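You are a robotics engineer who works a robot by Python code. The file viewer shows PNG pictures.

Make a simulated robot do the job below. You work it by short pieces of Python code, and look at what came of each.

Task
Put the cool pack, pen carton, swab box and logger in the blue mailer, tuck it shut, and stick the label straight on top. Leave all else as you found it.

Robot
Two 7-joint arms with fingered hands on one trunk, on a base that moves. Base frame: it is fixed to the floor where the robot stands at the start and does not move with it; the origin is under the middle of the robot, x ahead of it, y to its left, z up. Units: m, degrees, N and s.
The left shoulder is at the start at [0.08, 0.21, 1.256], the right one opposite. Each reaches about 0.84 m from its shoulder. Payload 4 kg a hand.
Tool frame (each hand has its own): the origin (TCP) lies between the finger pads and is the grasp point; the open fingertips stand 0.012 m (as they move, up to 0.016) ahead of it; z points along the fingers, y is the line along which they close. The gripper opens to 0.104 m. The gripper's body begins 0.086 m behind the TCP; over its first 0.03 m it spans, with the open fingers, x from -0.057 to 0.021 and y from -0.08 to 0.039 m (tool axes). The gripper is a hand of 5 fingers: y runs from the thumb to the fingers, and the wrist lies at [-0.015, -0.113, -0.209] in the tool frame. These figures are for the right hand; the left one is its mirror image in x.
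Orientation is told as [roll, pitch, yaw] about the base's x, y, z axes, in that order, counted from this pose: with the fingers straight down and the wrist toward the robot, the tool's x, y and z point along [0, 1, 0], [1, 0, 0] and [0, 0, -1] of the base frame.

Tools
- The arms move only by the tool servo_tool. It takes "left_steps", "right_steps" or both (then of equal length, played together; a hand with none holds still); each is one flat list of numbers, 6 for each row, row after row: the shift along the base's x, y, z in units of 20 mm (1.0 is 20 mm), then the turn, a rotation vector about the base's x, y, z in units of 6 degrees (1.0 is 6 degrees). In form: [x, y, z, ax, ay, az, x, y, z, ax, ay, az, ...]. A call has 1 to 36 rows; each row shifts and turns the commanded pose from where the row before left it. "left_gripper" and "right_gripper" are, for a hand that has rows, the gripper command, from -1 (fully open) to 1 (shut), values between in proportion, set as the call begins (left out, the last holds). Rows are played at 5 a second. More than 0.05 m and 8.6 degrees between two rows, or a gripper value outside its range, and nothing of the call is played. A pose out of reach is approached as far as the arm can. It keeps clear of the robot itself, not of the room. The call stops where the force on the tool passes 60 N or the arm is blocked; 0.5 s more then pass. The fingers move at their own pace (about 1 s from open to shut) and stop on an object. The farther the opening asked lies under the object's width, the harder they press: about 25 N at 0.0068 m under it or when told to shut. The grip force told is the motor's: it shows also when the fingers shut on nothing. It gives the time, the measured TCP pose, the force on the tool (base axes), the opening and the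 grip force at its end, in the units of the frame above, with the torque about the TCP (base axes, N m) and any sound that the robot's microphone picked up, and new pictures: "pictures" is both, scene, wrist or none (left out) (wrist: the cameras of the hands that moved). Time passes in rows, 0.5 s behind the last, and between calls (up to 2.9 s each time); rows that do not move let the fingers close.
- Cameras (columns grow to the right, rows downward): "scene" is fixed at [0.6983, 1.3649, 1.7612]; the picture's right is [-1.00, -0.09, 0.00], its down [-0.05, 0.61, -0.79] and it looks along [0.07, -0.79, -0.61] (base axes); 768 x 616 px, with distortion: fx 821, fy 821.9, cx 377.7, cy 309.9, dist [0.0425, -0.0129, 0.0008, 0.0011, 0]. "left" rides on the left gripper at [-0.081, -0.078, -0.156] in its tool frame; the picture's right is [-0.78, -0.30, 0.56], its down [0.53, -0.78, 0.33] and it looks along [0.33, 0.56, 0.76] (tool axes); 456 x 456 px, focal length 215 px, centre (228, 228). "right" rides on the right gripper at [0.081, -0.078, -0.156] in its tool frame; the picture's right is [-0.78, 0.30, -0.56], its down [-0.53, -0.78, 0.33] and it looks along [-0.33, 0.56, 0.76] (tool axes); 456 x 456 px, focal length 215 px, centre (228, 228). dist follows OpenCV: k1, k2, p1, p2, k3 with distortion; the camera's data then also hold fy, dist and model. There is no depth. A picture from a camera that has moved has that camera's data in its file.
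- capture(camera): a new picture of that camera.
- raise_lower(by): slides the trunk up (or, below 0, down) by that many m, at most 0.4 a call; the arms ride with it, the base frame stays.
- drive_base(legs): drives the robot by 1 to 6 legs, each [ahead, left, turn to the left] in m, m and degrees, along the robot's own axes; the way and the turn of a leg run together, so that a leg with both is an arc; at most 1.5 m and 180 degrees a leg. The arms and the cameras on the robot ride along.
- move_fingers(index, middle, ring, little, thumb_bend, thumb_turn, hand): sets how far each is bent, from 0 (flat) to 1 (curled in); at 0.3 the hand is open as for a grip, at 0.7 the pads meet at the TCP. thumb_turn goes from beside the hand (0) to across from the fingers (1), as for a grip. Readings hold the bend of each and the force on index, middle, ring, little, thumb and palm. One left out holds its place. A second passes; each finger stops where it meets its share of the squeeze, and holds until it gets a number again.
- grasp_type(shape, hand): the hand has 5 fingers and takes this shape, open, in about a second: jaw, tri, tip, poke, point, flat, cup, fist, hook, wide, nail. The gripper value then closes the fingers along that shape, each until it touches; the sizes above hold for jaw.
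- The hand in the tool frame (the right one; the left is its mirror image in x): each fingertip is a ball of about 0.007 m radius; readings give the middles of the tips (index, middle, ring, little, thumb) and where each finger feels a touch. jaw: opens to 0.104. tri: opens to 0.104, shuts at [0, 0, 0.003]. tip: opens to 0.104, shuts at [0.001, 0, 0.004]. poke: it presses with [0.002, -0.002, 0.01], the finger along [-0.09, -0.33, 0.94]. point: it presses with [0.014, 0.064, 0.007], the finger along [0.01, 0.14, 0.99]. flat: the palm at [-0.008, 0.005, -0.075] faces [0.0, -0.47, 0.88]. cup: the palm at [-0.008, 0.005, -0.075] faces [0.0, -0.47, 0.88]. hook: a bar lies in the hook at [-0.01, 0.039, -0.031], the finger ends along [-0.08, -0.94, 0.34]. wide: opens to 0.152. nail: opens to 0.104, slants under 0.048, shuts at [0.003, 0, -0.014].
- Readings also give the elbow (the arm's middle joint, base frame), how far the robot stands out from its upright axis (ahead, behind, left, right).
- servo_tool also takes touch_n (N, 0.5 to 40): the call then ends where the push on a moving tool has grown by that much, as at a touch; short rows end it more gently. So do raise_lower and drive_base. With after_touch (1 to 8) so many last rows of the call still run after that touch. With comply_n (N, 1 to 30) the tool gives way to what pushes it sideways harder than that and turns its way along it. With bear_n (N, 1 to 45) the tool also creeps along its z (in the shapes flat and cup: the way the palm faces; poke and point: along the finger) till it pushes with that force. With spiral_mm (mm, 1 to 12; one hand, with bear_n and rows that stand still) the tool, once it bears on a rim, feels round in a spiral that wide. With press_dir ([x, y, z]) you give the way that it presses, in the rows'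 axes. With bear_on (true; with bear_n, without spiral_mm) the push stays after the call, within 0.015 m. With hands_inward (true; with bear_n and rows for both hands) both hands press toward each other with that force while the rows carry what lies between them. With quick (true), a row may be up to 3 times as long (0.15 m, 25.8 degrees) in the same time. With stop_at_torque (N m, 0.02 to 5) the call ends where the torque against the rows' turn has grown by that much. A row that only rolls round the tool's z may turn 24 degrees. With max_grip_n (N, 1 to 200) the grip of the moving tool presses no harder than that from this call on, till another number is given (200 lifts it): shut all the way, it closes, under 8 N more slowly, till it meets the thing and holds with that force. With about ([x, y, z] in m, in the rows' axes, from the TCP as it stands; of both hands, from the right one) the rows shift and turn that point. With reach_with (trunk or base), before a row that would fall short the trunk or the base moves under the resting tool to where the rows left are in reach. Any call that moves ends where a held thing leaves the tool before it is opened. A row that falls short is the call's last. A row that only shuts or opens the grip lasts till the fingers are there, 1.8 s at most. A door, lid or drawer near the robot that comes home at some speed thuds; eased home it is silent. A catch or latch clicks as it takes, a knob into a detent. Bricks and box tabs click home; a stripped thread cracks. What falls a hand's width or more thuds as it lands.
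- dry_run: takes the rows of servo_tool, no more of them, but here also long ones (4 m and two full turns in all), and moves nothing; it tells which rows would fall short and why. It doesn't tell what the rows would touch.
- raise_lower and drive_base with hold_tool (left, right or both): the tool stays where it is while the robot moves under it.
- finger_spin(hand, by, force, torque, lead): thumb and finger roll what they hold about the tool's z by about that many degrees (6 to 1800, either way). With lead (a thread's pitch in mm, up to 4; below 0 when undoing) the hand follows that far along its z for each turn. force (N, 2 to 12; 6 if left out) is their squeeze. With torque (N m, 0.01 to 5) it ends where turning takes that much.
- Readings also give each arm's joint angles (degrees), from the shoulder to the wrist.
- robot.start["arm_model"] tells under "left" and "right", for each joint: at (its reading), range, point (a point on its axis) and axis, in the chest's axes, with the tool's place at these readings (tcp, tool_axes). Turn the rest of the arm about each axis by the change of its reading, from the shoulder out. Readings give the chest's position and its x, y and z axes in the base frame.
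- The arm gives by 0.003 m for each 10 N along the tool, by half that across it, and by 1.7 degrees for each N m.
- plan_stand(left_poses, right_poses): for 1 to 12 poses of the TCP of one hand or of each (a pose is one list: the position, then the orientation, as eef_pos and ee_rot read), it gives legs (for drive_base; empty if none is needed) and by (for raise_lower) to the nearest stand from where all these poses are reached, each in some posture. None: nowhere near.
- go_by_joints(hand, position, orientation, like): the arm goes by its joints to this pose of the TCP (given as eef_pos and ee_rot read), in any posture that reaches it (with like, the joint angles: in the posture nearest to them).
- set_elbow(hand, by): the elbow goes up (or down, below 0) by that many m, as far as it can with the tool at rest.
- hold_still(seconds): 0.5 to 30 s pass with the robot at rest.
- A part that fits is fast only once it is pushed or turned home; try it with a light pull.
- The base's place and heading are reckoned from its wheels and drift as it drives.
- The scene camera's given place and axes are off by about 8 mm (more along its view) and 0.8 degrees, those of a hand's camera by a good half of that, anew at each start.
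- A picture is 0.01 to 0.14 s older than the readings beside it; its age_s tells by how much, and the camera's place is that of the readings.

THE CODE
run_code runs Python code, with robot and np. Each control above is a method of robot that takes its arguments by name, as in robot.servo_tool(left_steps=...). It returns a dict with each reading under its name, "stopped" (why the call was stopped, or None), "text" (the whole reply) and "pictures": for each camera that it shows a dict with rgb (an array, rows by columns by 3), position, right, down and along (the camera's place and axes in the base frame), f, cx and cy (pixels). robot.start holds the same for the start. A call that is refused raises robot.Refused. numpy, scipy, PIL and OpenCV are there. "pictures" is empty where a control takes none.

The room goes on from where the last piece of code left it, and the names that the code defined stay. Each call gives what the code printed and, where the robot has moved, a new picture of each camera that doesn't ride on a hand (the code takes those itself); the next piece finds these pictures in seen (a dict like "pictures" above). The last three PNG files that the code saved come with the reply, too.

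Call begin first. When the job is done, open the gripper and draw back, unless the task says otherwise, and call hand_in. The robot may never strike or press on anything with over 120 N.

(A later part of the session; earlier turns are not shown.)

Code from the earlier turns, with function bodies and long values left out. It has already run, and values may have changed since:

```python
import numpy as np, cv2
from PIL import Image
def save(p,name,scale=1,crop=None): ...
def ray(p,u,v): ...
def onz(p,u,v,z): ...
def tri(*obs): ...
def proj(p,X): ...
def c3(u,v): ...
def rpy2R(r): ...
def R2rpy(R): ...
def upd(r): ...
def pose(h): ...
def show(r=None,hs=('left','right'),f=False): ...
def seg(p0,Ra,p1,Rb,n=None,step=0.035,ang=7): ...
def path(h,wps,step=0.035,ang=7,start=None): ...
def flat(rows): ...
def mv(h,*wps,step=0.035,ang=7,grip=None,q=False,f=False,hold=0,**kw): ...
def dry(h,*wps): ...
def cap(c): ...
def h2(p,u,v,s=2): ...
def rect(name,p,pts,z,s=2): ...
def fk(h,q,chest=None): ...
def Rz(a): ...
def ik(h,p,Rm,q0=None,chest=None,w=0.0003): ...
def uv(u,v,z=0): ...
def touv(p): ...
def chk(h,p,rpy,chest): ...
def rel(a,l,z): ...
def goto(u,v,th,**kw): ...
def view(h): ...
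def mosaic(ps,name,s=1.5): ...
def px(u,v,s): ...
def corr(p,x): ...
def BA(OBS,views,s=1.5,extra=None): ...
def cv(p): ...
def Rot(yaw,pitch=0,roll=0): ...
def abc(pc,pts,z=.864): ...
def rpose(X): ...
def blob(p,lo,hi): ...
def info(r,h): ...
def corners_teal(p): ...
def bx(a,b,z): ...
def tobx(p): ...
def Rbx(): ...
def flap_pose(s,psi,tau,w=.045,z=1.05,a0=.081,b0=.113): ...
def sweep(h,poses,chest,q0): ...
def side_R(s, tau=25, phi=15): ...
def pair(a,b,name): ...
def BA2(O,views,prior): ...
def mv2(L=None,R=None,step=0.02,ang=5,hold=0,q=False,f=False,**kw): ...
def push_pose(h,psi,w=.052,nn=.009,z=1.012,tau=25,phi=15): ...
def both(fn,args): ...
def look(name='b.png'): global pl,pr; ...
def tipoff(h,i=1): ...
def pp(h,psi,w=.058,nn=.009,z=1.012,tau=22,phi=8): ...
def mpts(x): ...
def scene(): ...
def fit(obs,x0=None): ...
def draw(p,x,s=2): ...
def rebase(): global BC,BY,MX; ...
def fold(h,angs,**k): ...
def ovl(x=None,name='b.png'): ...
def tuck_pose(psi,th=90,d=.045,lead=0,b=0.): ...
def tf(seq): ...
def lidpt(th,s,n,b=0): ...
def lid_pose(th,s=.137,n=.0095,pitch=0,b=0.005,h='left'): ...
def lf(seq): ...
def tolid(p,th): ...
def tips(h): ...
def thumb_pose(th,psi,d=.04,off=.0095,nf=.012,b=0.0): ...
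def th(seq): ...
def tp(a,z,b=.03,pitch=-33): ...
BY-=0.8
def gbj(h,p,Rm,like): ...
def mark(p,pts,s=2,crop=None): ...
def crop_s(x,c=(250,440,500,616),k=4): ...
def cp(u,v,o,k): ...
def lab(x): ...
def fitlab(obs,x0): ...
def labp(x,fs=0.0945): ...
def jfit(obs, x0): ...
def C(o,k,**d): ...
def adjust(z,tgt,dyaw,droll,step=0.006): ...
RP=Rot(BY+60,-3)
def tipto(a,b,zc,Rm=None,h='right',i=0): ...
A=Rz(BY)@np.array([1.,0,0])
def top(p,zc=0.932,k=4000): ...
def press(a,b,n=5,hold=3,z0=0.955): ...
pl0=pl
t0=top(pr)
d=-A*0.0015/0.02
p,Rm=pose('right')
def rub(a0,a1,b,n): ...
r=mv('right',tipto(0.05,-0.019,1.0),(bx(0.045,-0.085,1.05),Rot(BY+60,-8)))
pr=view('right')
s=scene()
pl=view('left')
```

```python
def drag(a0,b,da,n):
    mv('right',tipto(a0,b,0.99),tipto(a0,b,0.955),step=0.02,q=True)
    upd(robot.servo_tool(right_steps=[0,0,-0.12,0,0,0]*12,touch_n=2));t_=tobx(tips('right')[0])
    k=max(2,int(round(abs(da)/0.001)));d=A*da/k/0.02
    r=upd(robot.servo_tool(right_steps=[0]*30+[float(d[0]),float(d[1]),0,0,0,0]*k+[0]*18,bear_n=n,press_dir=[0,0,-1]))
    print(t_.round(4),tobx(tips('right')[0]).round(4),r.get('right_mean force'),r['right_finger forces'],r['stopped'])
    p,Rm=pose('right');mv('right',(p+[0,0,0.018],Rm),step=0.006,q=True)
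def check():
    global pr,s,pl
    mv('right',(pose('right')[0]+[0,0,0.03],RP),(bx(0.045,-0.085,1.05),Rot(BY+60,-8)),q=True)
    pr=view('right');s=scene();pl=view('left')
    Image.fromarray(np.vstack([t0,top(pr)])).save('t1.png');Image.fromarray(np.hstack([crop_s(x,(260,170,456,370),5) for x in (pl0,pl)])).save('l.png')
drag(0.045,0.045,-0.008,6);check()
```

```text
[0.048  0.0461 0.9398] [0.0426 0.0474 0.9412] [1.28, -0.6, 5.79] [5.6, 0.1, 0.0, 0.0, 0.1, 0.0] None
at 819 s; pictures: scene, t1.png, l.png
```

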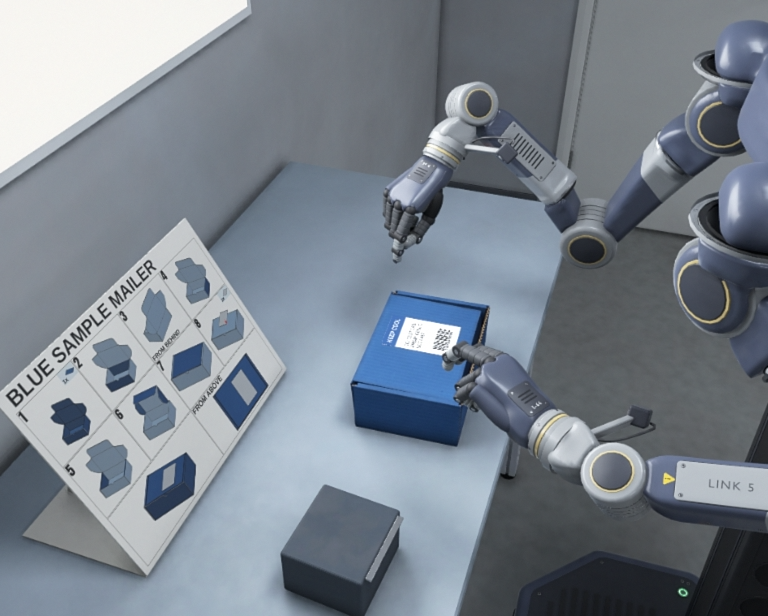

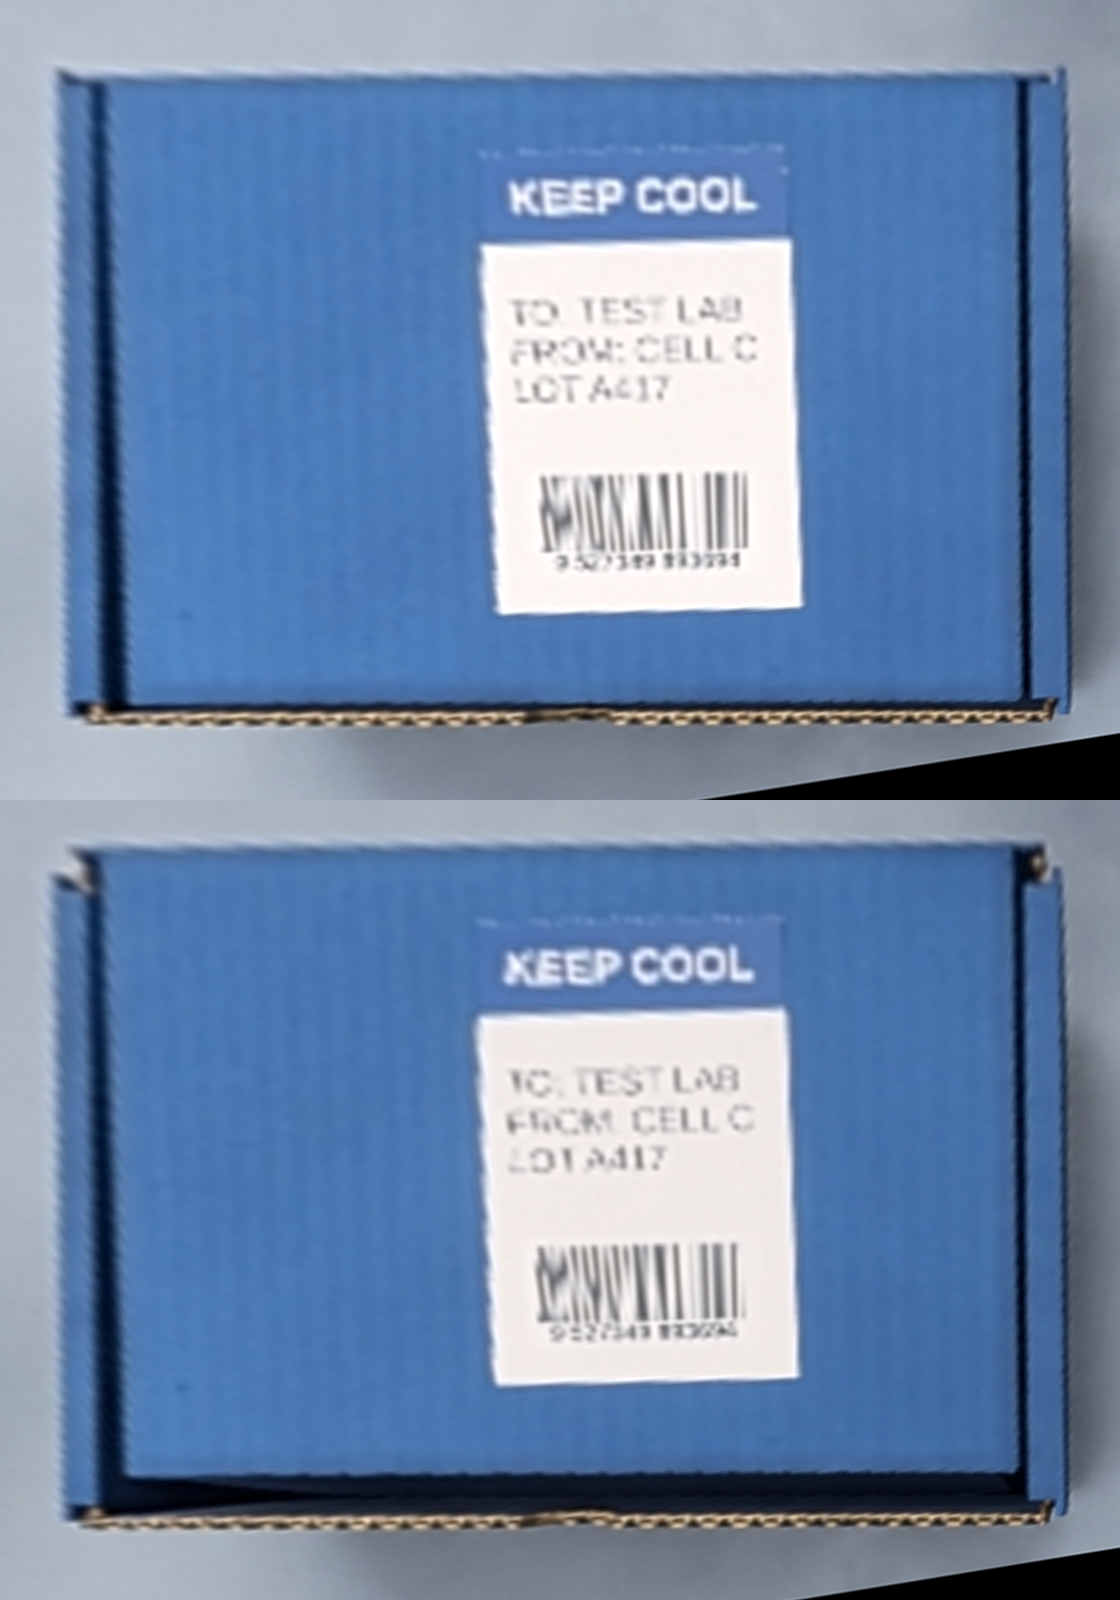

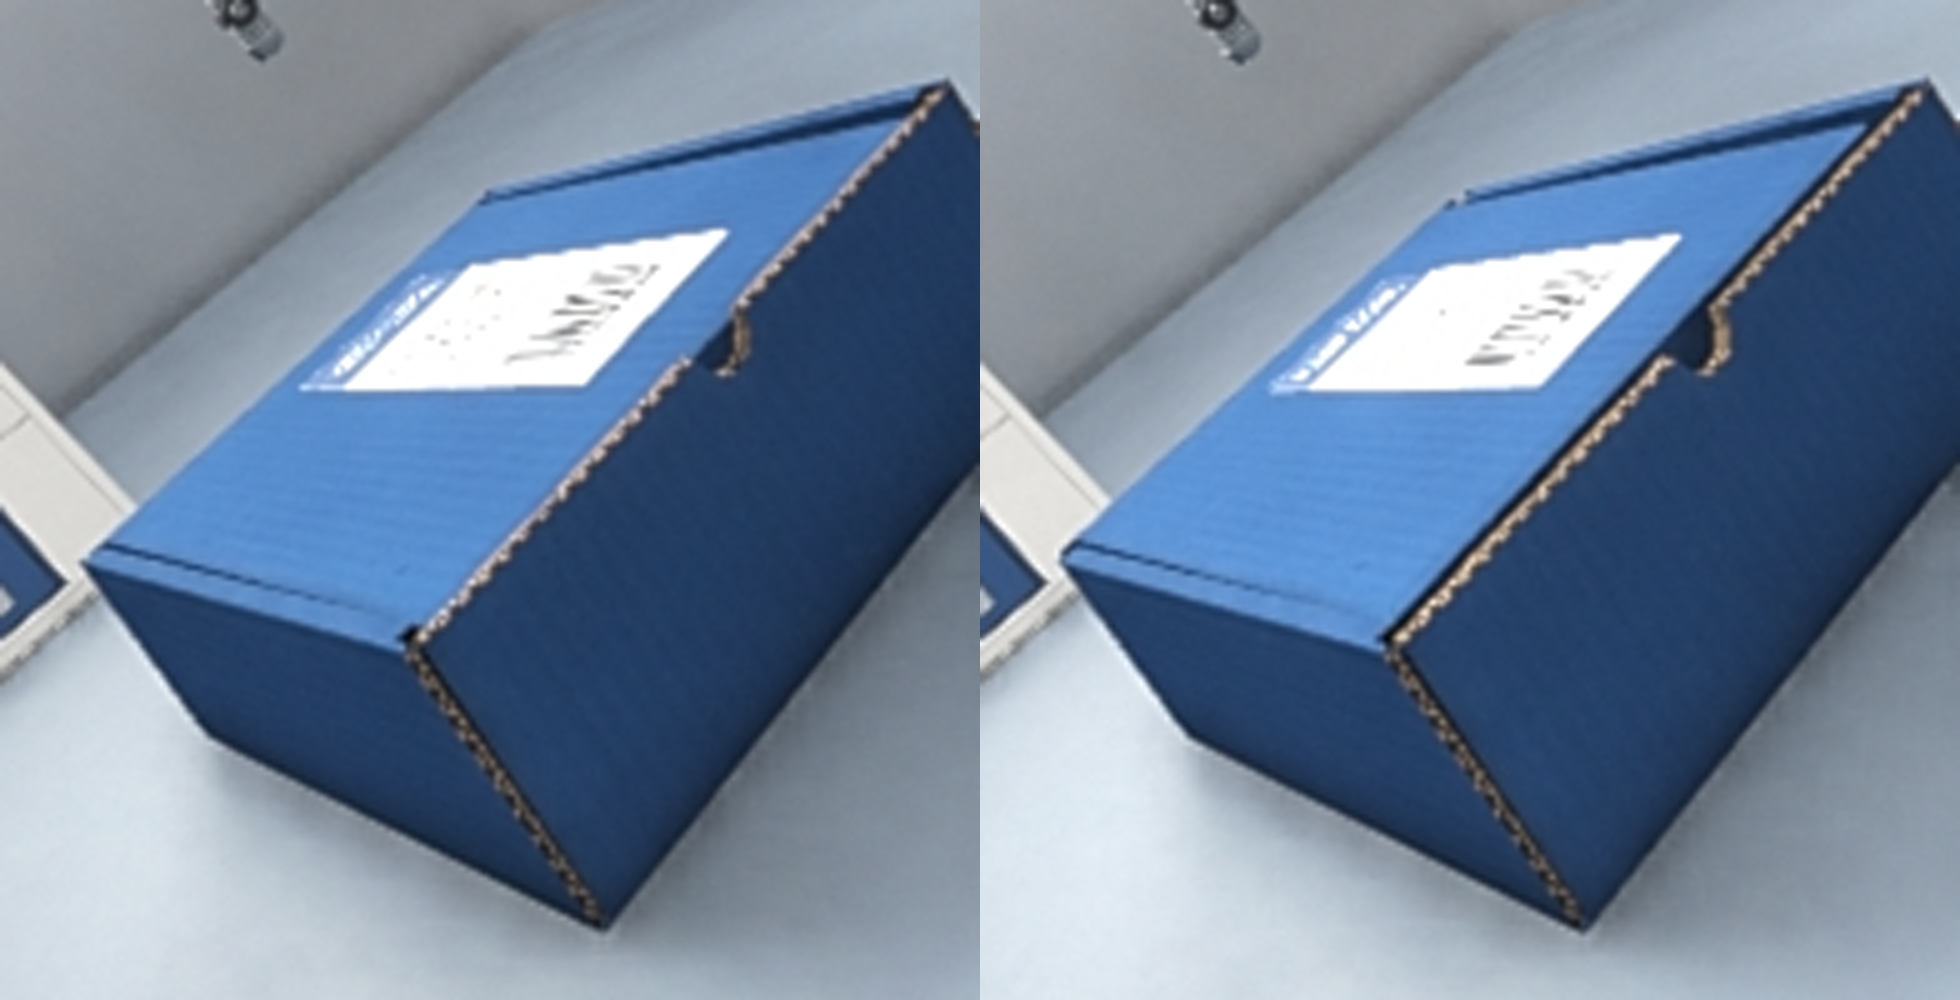

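```python
r=upd(robot.move_fingers(index=0.3,middle=0.3,hand='left'))
RB=Rot(BY-10,-68)
dry('left',tipto(-0.13,0.03,0.99,RB,'left',4),tipto(-0.11,0.02,0.90,RB,'left',4),tipto(-0.089,0.02,0.90,RB,'left',4))
r=mv('left',tipto(-0.135,0.06,0.99,RB,'left',4),tipto(-0.115,0.02,0.90,RB,'left',4),step=0.025,q=True)
r=mv('left',tipto(-0.0905,0.02,0.90,RB,'left',4),step=0.004,touch_n=3,f=True);print([tobx(t).round(4) for t in tips('left')])
r=mv('right',tipto(0.104,0.02,0.99),tipto(0.104,0.02,0.95),step=0.025,q=True)
r=mv('right',tipto(0.104,0.02,0.923),step=0.005,touch_n=3,f=True);print([tobx(t).round(4) for t in tips('right')])
look('s1.png');s=scene();save(s,'a.png',5,(330,250,550,450))
```

```text
every row is in reach
left fingertips at the last pose, as now bent (base frame): [[0.637, 0.413, 0.939], [0.647, 0.427, 0.955], [0.57, 0.47, 0.922], [0.569, 0.482, 0.924], [0.621, 0.424, 0.9]]
  | left joints allow a turn about the tool's z of: [80.0, 0.0]
left pos [0.6172, 0.4244, 0.9014] rot [0.1, -68.0, -20.2] F [-0.2, 0.6, 0.3] w 0.0457 gf 0.1 elb [0.1895, 0.6414, 1.0578] q [24.3, -37.2, -33.0, 79.5, -11.9, 56.2, -10.8]
   ff [0.0, 0.0, 0.0, 0.0, 0.0, 0.0] bend [0.3, 0.3, 1.0, 1.0, 0.79, 1.0] tips [[-0.0053, 0.0596, 0.0032], [0.0116, 0.0594, 0.0041], [0.0247, -0.0037, -0.0654], [0.0354, -0.0054, -0.0701], [-0.0014, -0.002, 0.0015]]
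[array([-0.068 ,  0.011 ,  0.9555]), array([-0.0643,  0.0275,  0.9549]), array([-0.1486,  0.056 ,  0.9225]), array([-0.1517,  0.0674,  0.9227]), array([-0.0916,  0.0192,  0.899 ])]
  | right joints allow a turn about the tool's z of: [180.0, -90.0]
right pos [0.7866, 0.3593, 0.9284] rot [-0.1, -3.0, 50.1] F [1.0, 0.4, -0.4] w 0.014 gf 0.0 elb [0.4399, 0.2157, 1.0243] q [2.8, 33.5, -21.1, 76.2, 38.7, -77.3, -41.9]
   ff [0.0, 0.0, 0.0, 0.0, 0.0, 0.0] bend [0.47, 0.93, 0.95, 0.96, 0.94, 0.95] tips [[0.0021, 0.0367, 0.0063], [-0.0092, -0.004, -0.047], [-0.0251, -0.007, -0.0548], [-0.0372, -0.0091, -0.0613], [0.0085, 0.0268, -0.0213]]
[array([0.1028, 0.0188, 0.924 ]), array([ 0.0908, -0.0244,  0.9751]), array([ 0.1028, -0.0353,  0.9828]), array([ 0.1121, -0.0435,  0.9892]), array([0.0915, 0.0122, 0.9511])]
at 830 s; pictures: scene, s1.png, a.png
```

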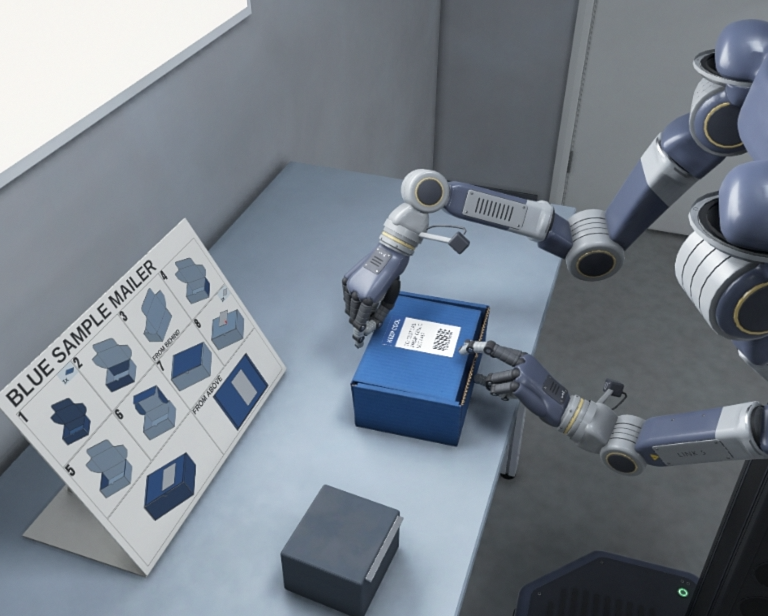

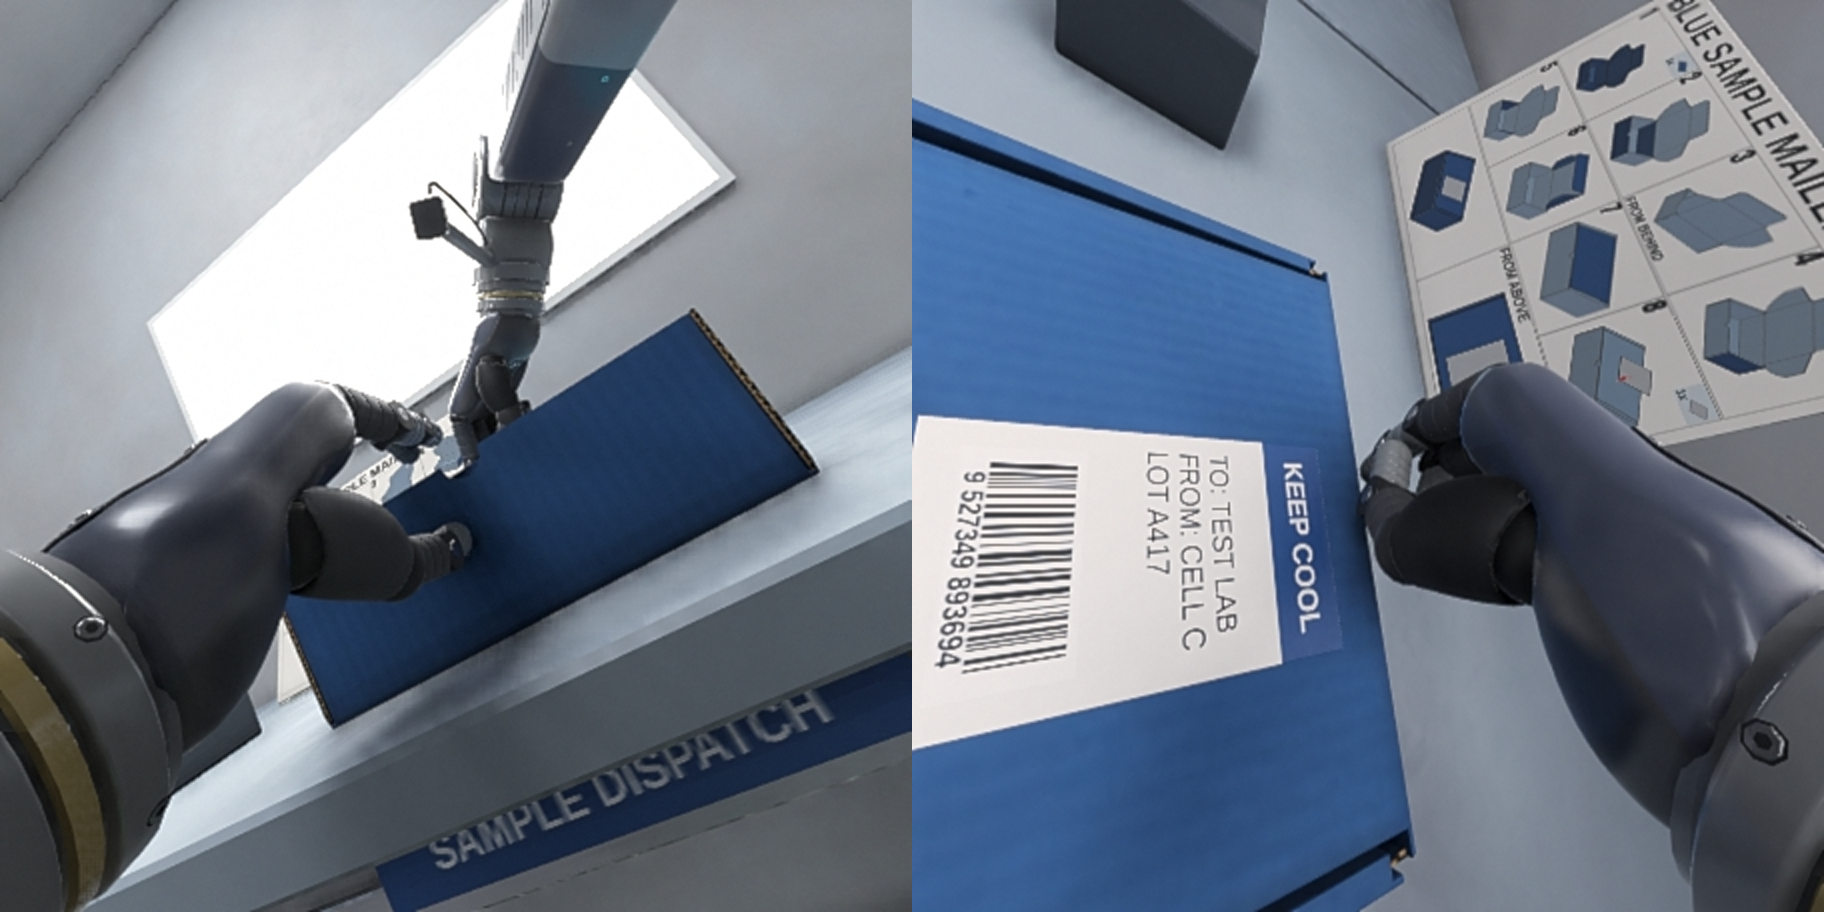

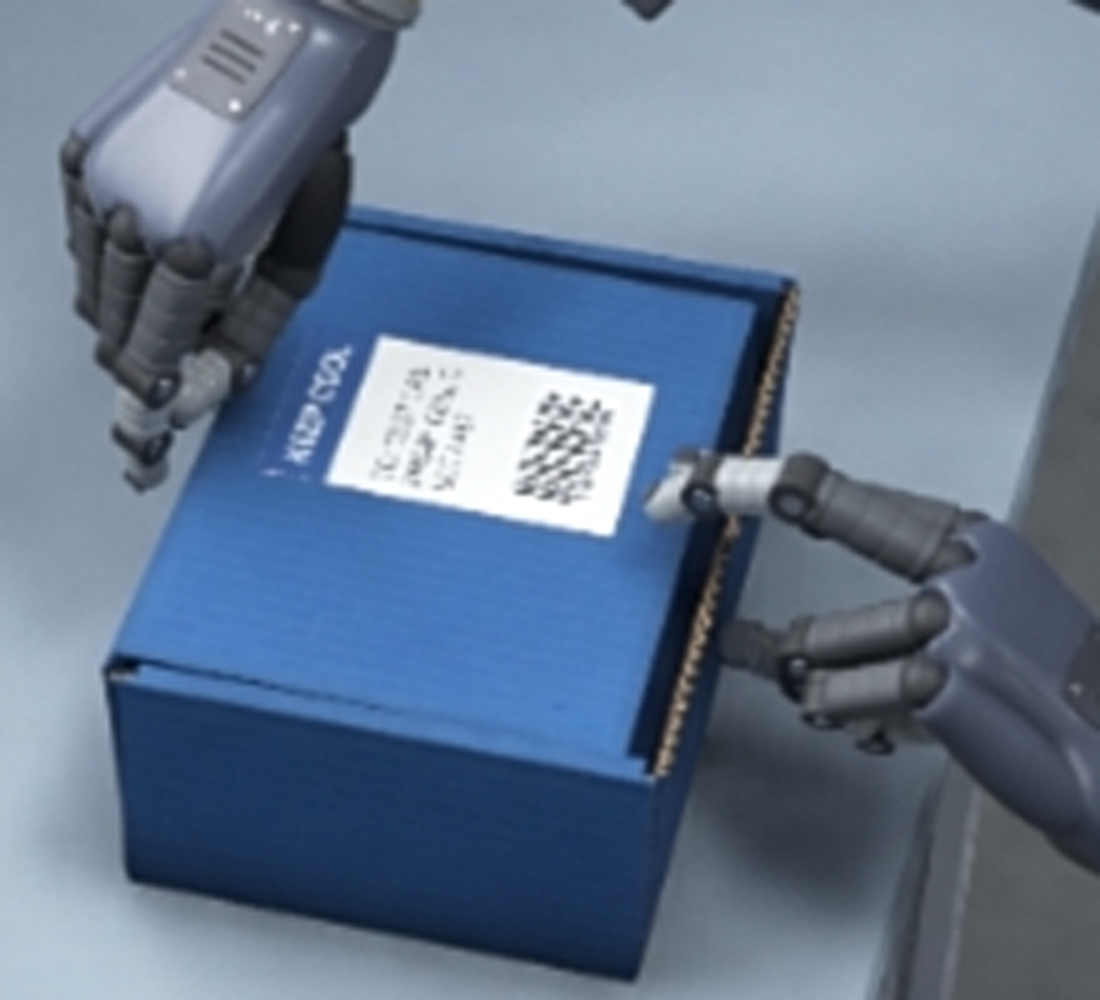

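```python
p,Rm=pose('right')
r=mv('right',(p-A*0.02,Rm),step=0.002,touch_n=5,f=True)
r=upd(robot.hold_still(seconds=1));info(r,'left');info(r,'right');print(tobx(tips('right')[0]),tobx(tips('left')[4]),r['left_finger forces'],r['right_finger forces'])
s=scene();save(s,'a.png',5,(330,250,550,450));pr=view('right');save(pr,'r.png',2)
```

```text
| right joints allow a turn about the tool's z of: [200.0, -120.0]
right pos [0.769, 0.363, 0.9277] rot [-0.1, -3.0, 49.8] F [3.5, 0.4, -1.3] w 0.015 gf 2.0 elb [0.426, 0.2196, 1.0137] q [3.3, 30.0, -21.5, 81.4, 37.3, -78.6, -40.4]
   ff [3.1, 0.0, 0.0, 0.0, 0.1, 0.0] bend [0.46, 0.93, 0.95, 0.96, 0.95, 0.95] tips [[-0.0003, 0.0369, 0.0054], [-0.0092, -0.004, -0.047], [-0.0251, -0.007, -0.0548], [-0.0372, -0.0091, -0.0613], [0.0088, 0.0274, -0.0222]]
   mean [-2.21, 0.34, -0.09] torque [-0.01, 0.0, 0.0] touch [None, None, None, None, [0.0051, -0.0036, 0.01]]
   mean [2.86, -0.06, -0.5] torque [0.0, -0.01, -0.11] touch [[0.0028, 0.0354, -0.0011], None, None, None, None]
[0.0887 0.0177 0.9261] [-0.0915  0.0201  0.9   ] [0.0, 0.0, 0.0, 0.0, 2.3, 0.0] [2.6, 0.1, 0.0, 0.1, 0.0, 0.0]
at 833 s; pictures: scene, a.png, r.png
```

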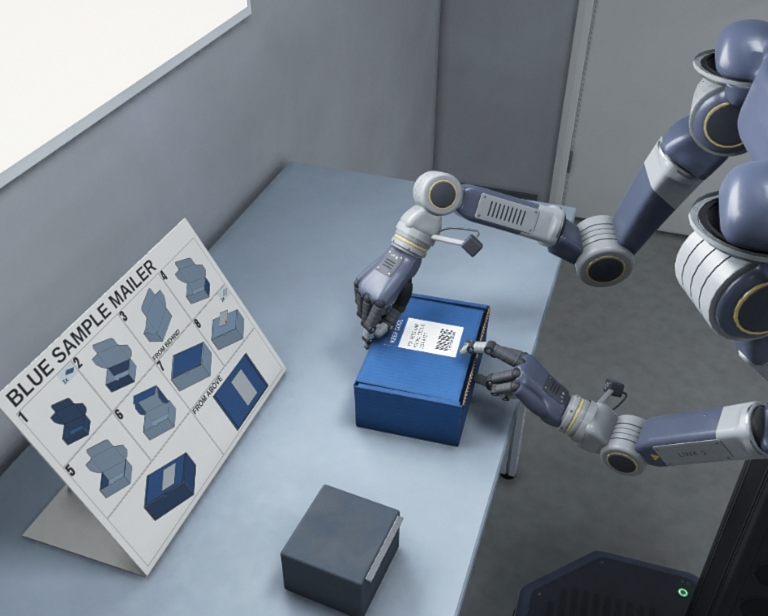

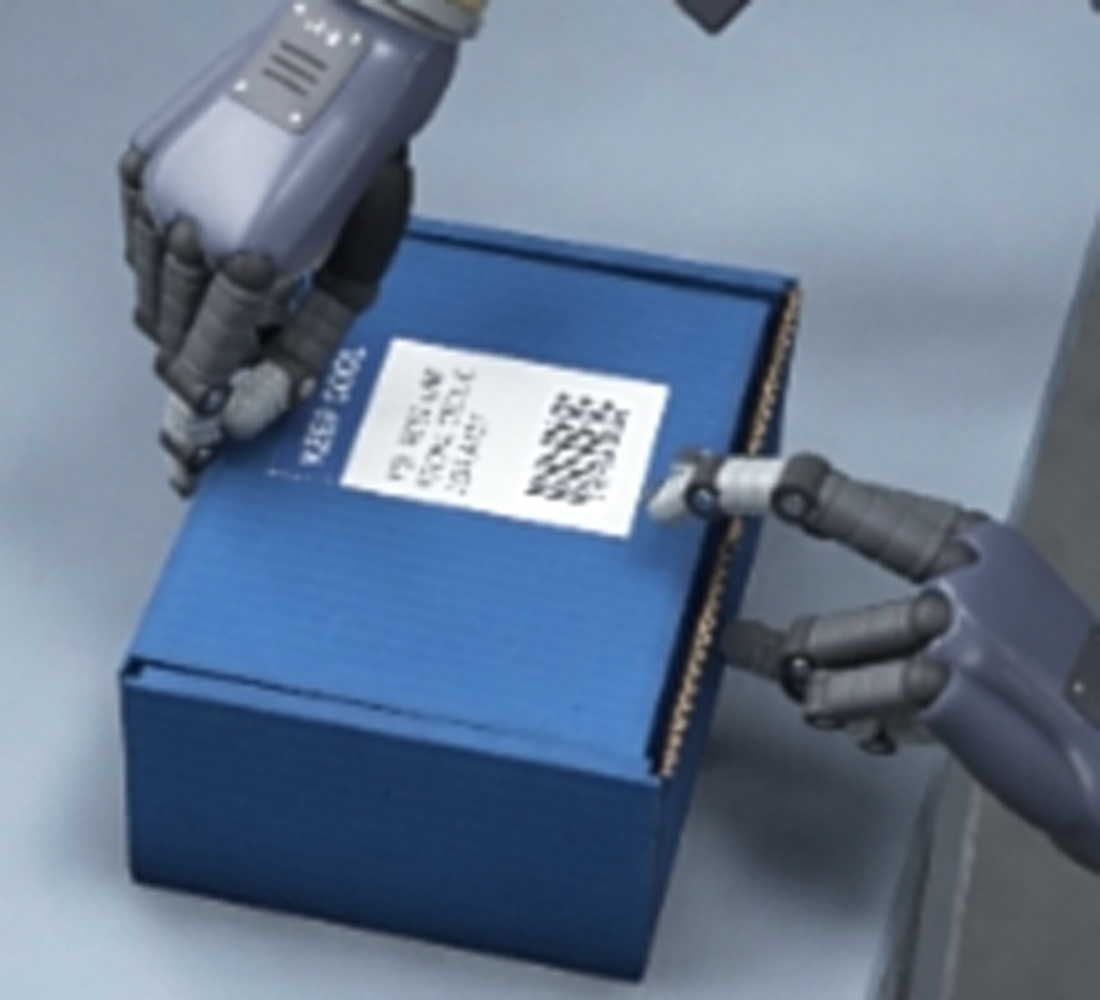

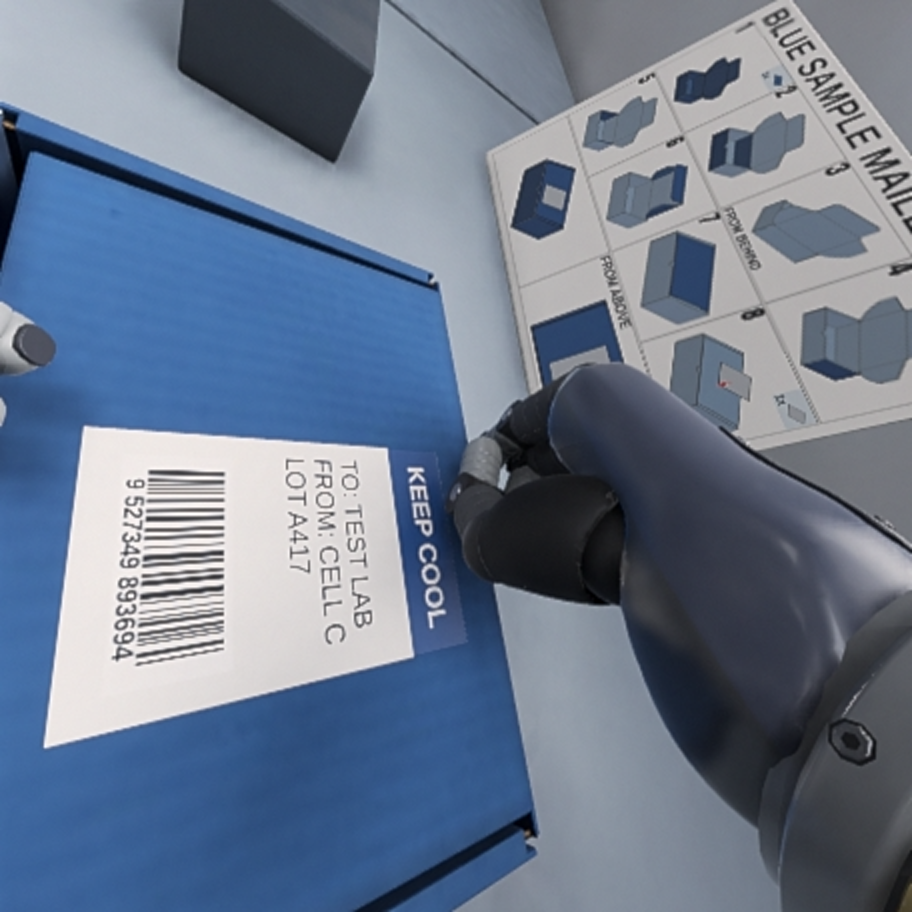

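```python
p,Rm=pose('right')
r=mv('right',(p-A*0.0085,Rm),step=0.0015,touch_n=4,f=True)
r=upd(robot.hold_still(seconds=1));info(r,'left');info(r,'right');print(tobx(tips('right')[0]),tobx(tips('left')[4]),r['left_finger forces'],r['right_finger forces'])
s=scene();save(s,'a.png',5,(330,250,550,450));pr=view('right');save(pr,'r.png',2)
```

```text
| right joints allow a turn about the tool's z of: [210.0, -140.0]
right pos [0.7614, 0.3633, 0.9285] rot [-0.2, -3.1, 49.6] F [4.6, -1.1, 0.2] w 0.0164 gf 3.1 elb [0.4186, 0.2193, 1.0085] q [3.7, 28.6, -21.6, 83.4, 36.8, -79.0, -40.1]
   ff [5.0, 0.1, 0.0, 0.0, 0.0, 0.1] bend [0.44, 0.93, 0.95, 0.96, 0.96, 0.95] tips [[-0.0022, 0.0392, 0.0056], [-0.0092, -0.004, -0.047], [-0.0251, -0.007, -0.0548], [-0.0372, -0.0091, -0.0613], [0.0091, 0.0287, -0.0226]]
   mean [-3.19, 0.88, 0.01] torque [0.0, 0.04, 0.02] touch [None, None, None, None, [0.005, -0.0033, 0.0098]]
   mean [4.5, -1.03, -0.29] torque [-0.02, 0.03, -0.15] touch [[0.0027, 0.0377, 0.0], None, None, None, None]
[0.0831 0.018  0.9265] [-0.0919  0.0201  0.9   ] [0.0, 0.1, 0.0, 0.0, 3.4, 0.1] [4.7, 0.0, 0.1, 0.0, 0.1, 0.0]
at 836 s; pictures: scene, a.png, r.png
```

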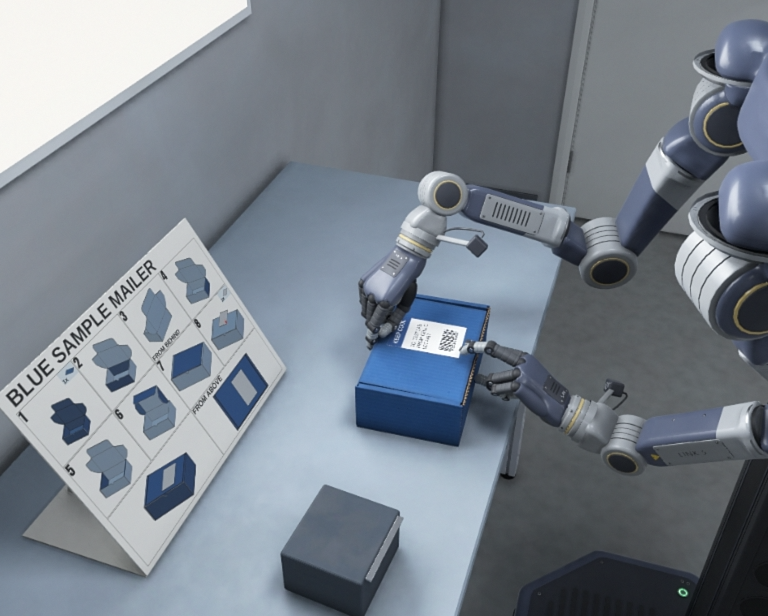

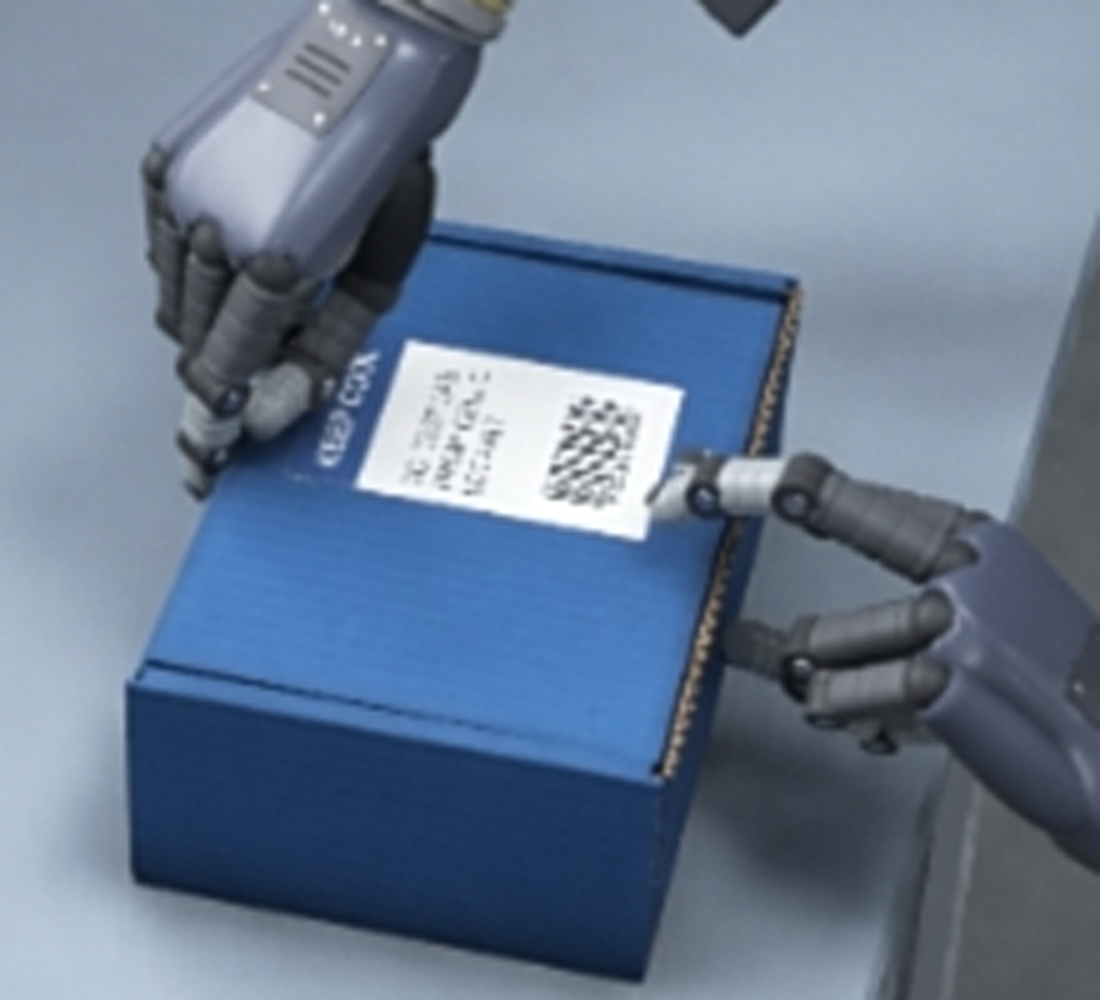

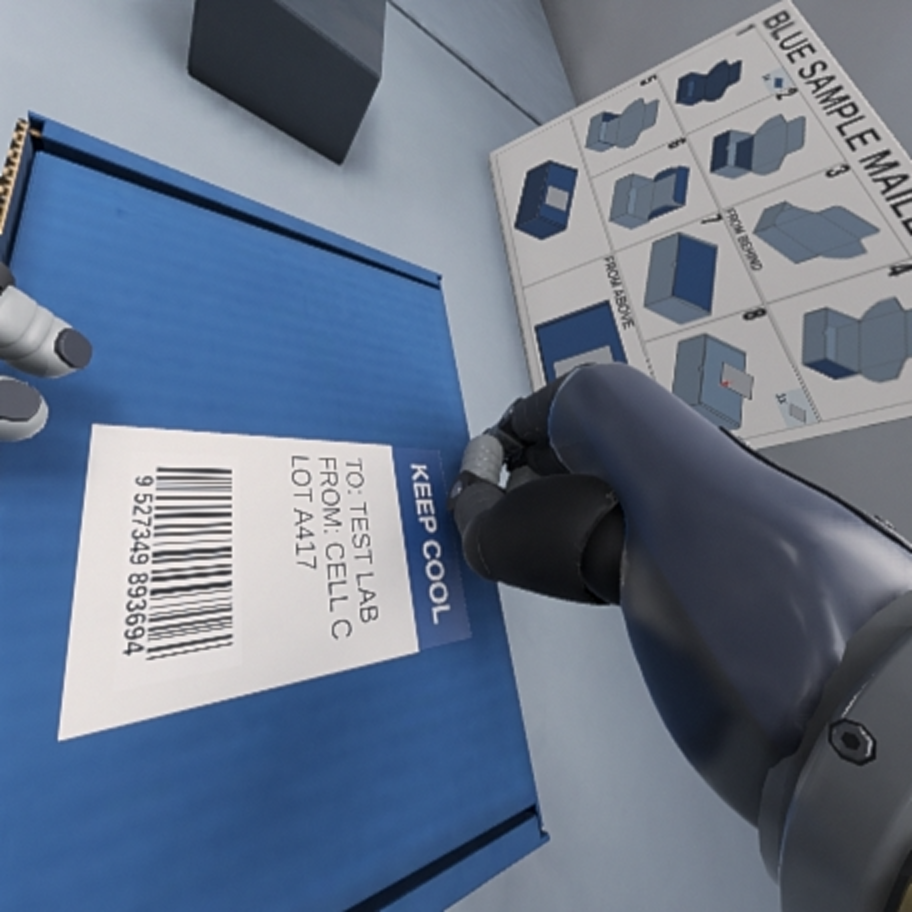

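```python
p,Rm=pose('right')
r=mv('right',(p-A*0.003,Rm),step=0.001,hold=4,f=True);info(r,'right')
r=mv('right',(p+A*0.018,Rm),step=0.004,q=True)
r=mv('right',(p+A*0.018+[0,0,0.04],Rm),step=0.01,q=True)
r=mv('left',tipto(-0.115,0.02,0.90,RB,'left',4),step=0.008,q=True)
r=mv('left',tipto(-0.135,0.06,0.99,RB,'left',4),(bx(-0.10,0.21,1.05),Rot(BY-35,-50)),step=0.03,q=True)
check()
```

```text
| right joints allow a turn about the tool's z of: [210.0, -140.0]
right pos [0.758, 0.3632, 0.9281] rot [-0.2, -3.0, 49.4] F [5.6, -2.4, -0.3] w 0.0172 gf 2.9 elb [0.4158, 0.2218, 1.0129] q [3.9, 27.9, -21.6, 84.3, 36.5, -79.2, -40.0]
   ff [6.0, 0.1, 0.0, 0.0, 0.1, 0.0] bend [0.42, 0.93, 0.95, 0.96, 0.96, 0.95] tips [[-0.0027, 0.0419, 0.0042], [-0.0092, -0.004, -0.047], [-0.0251, -0.007, -0.0548], [-0.0372, -0.0091, -0.0613], [0.0091, 0.0287, -0.0226]]
   mean [6.27, -1.54, -0.72] torque [-0.05, 0.03, -0.25] touch [[0.0016, 0.04, 0.0004], None, None, None, None]
at 846 s; pictures: scene, t1.png, l.png
```

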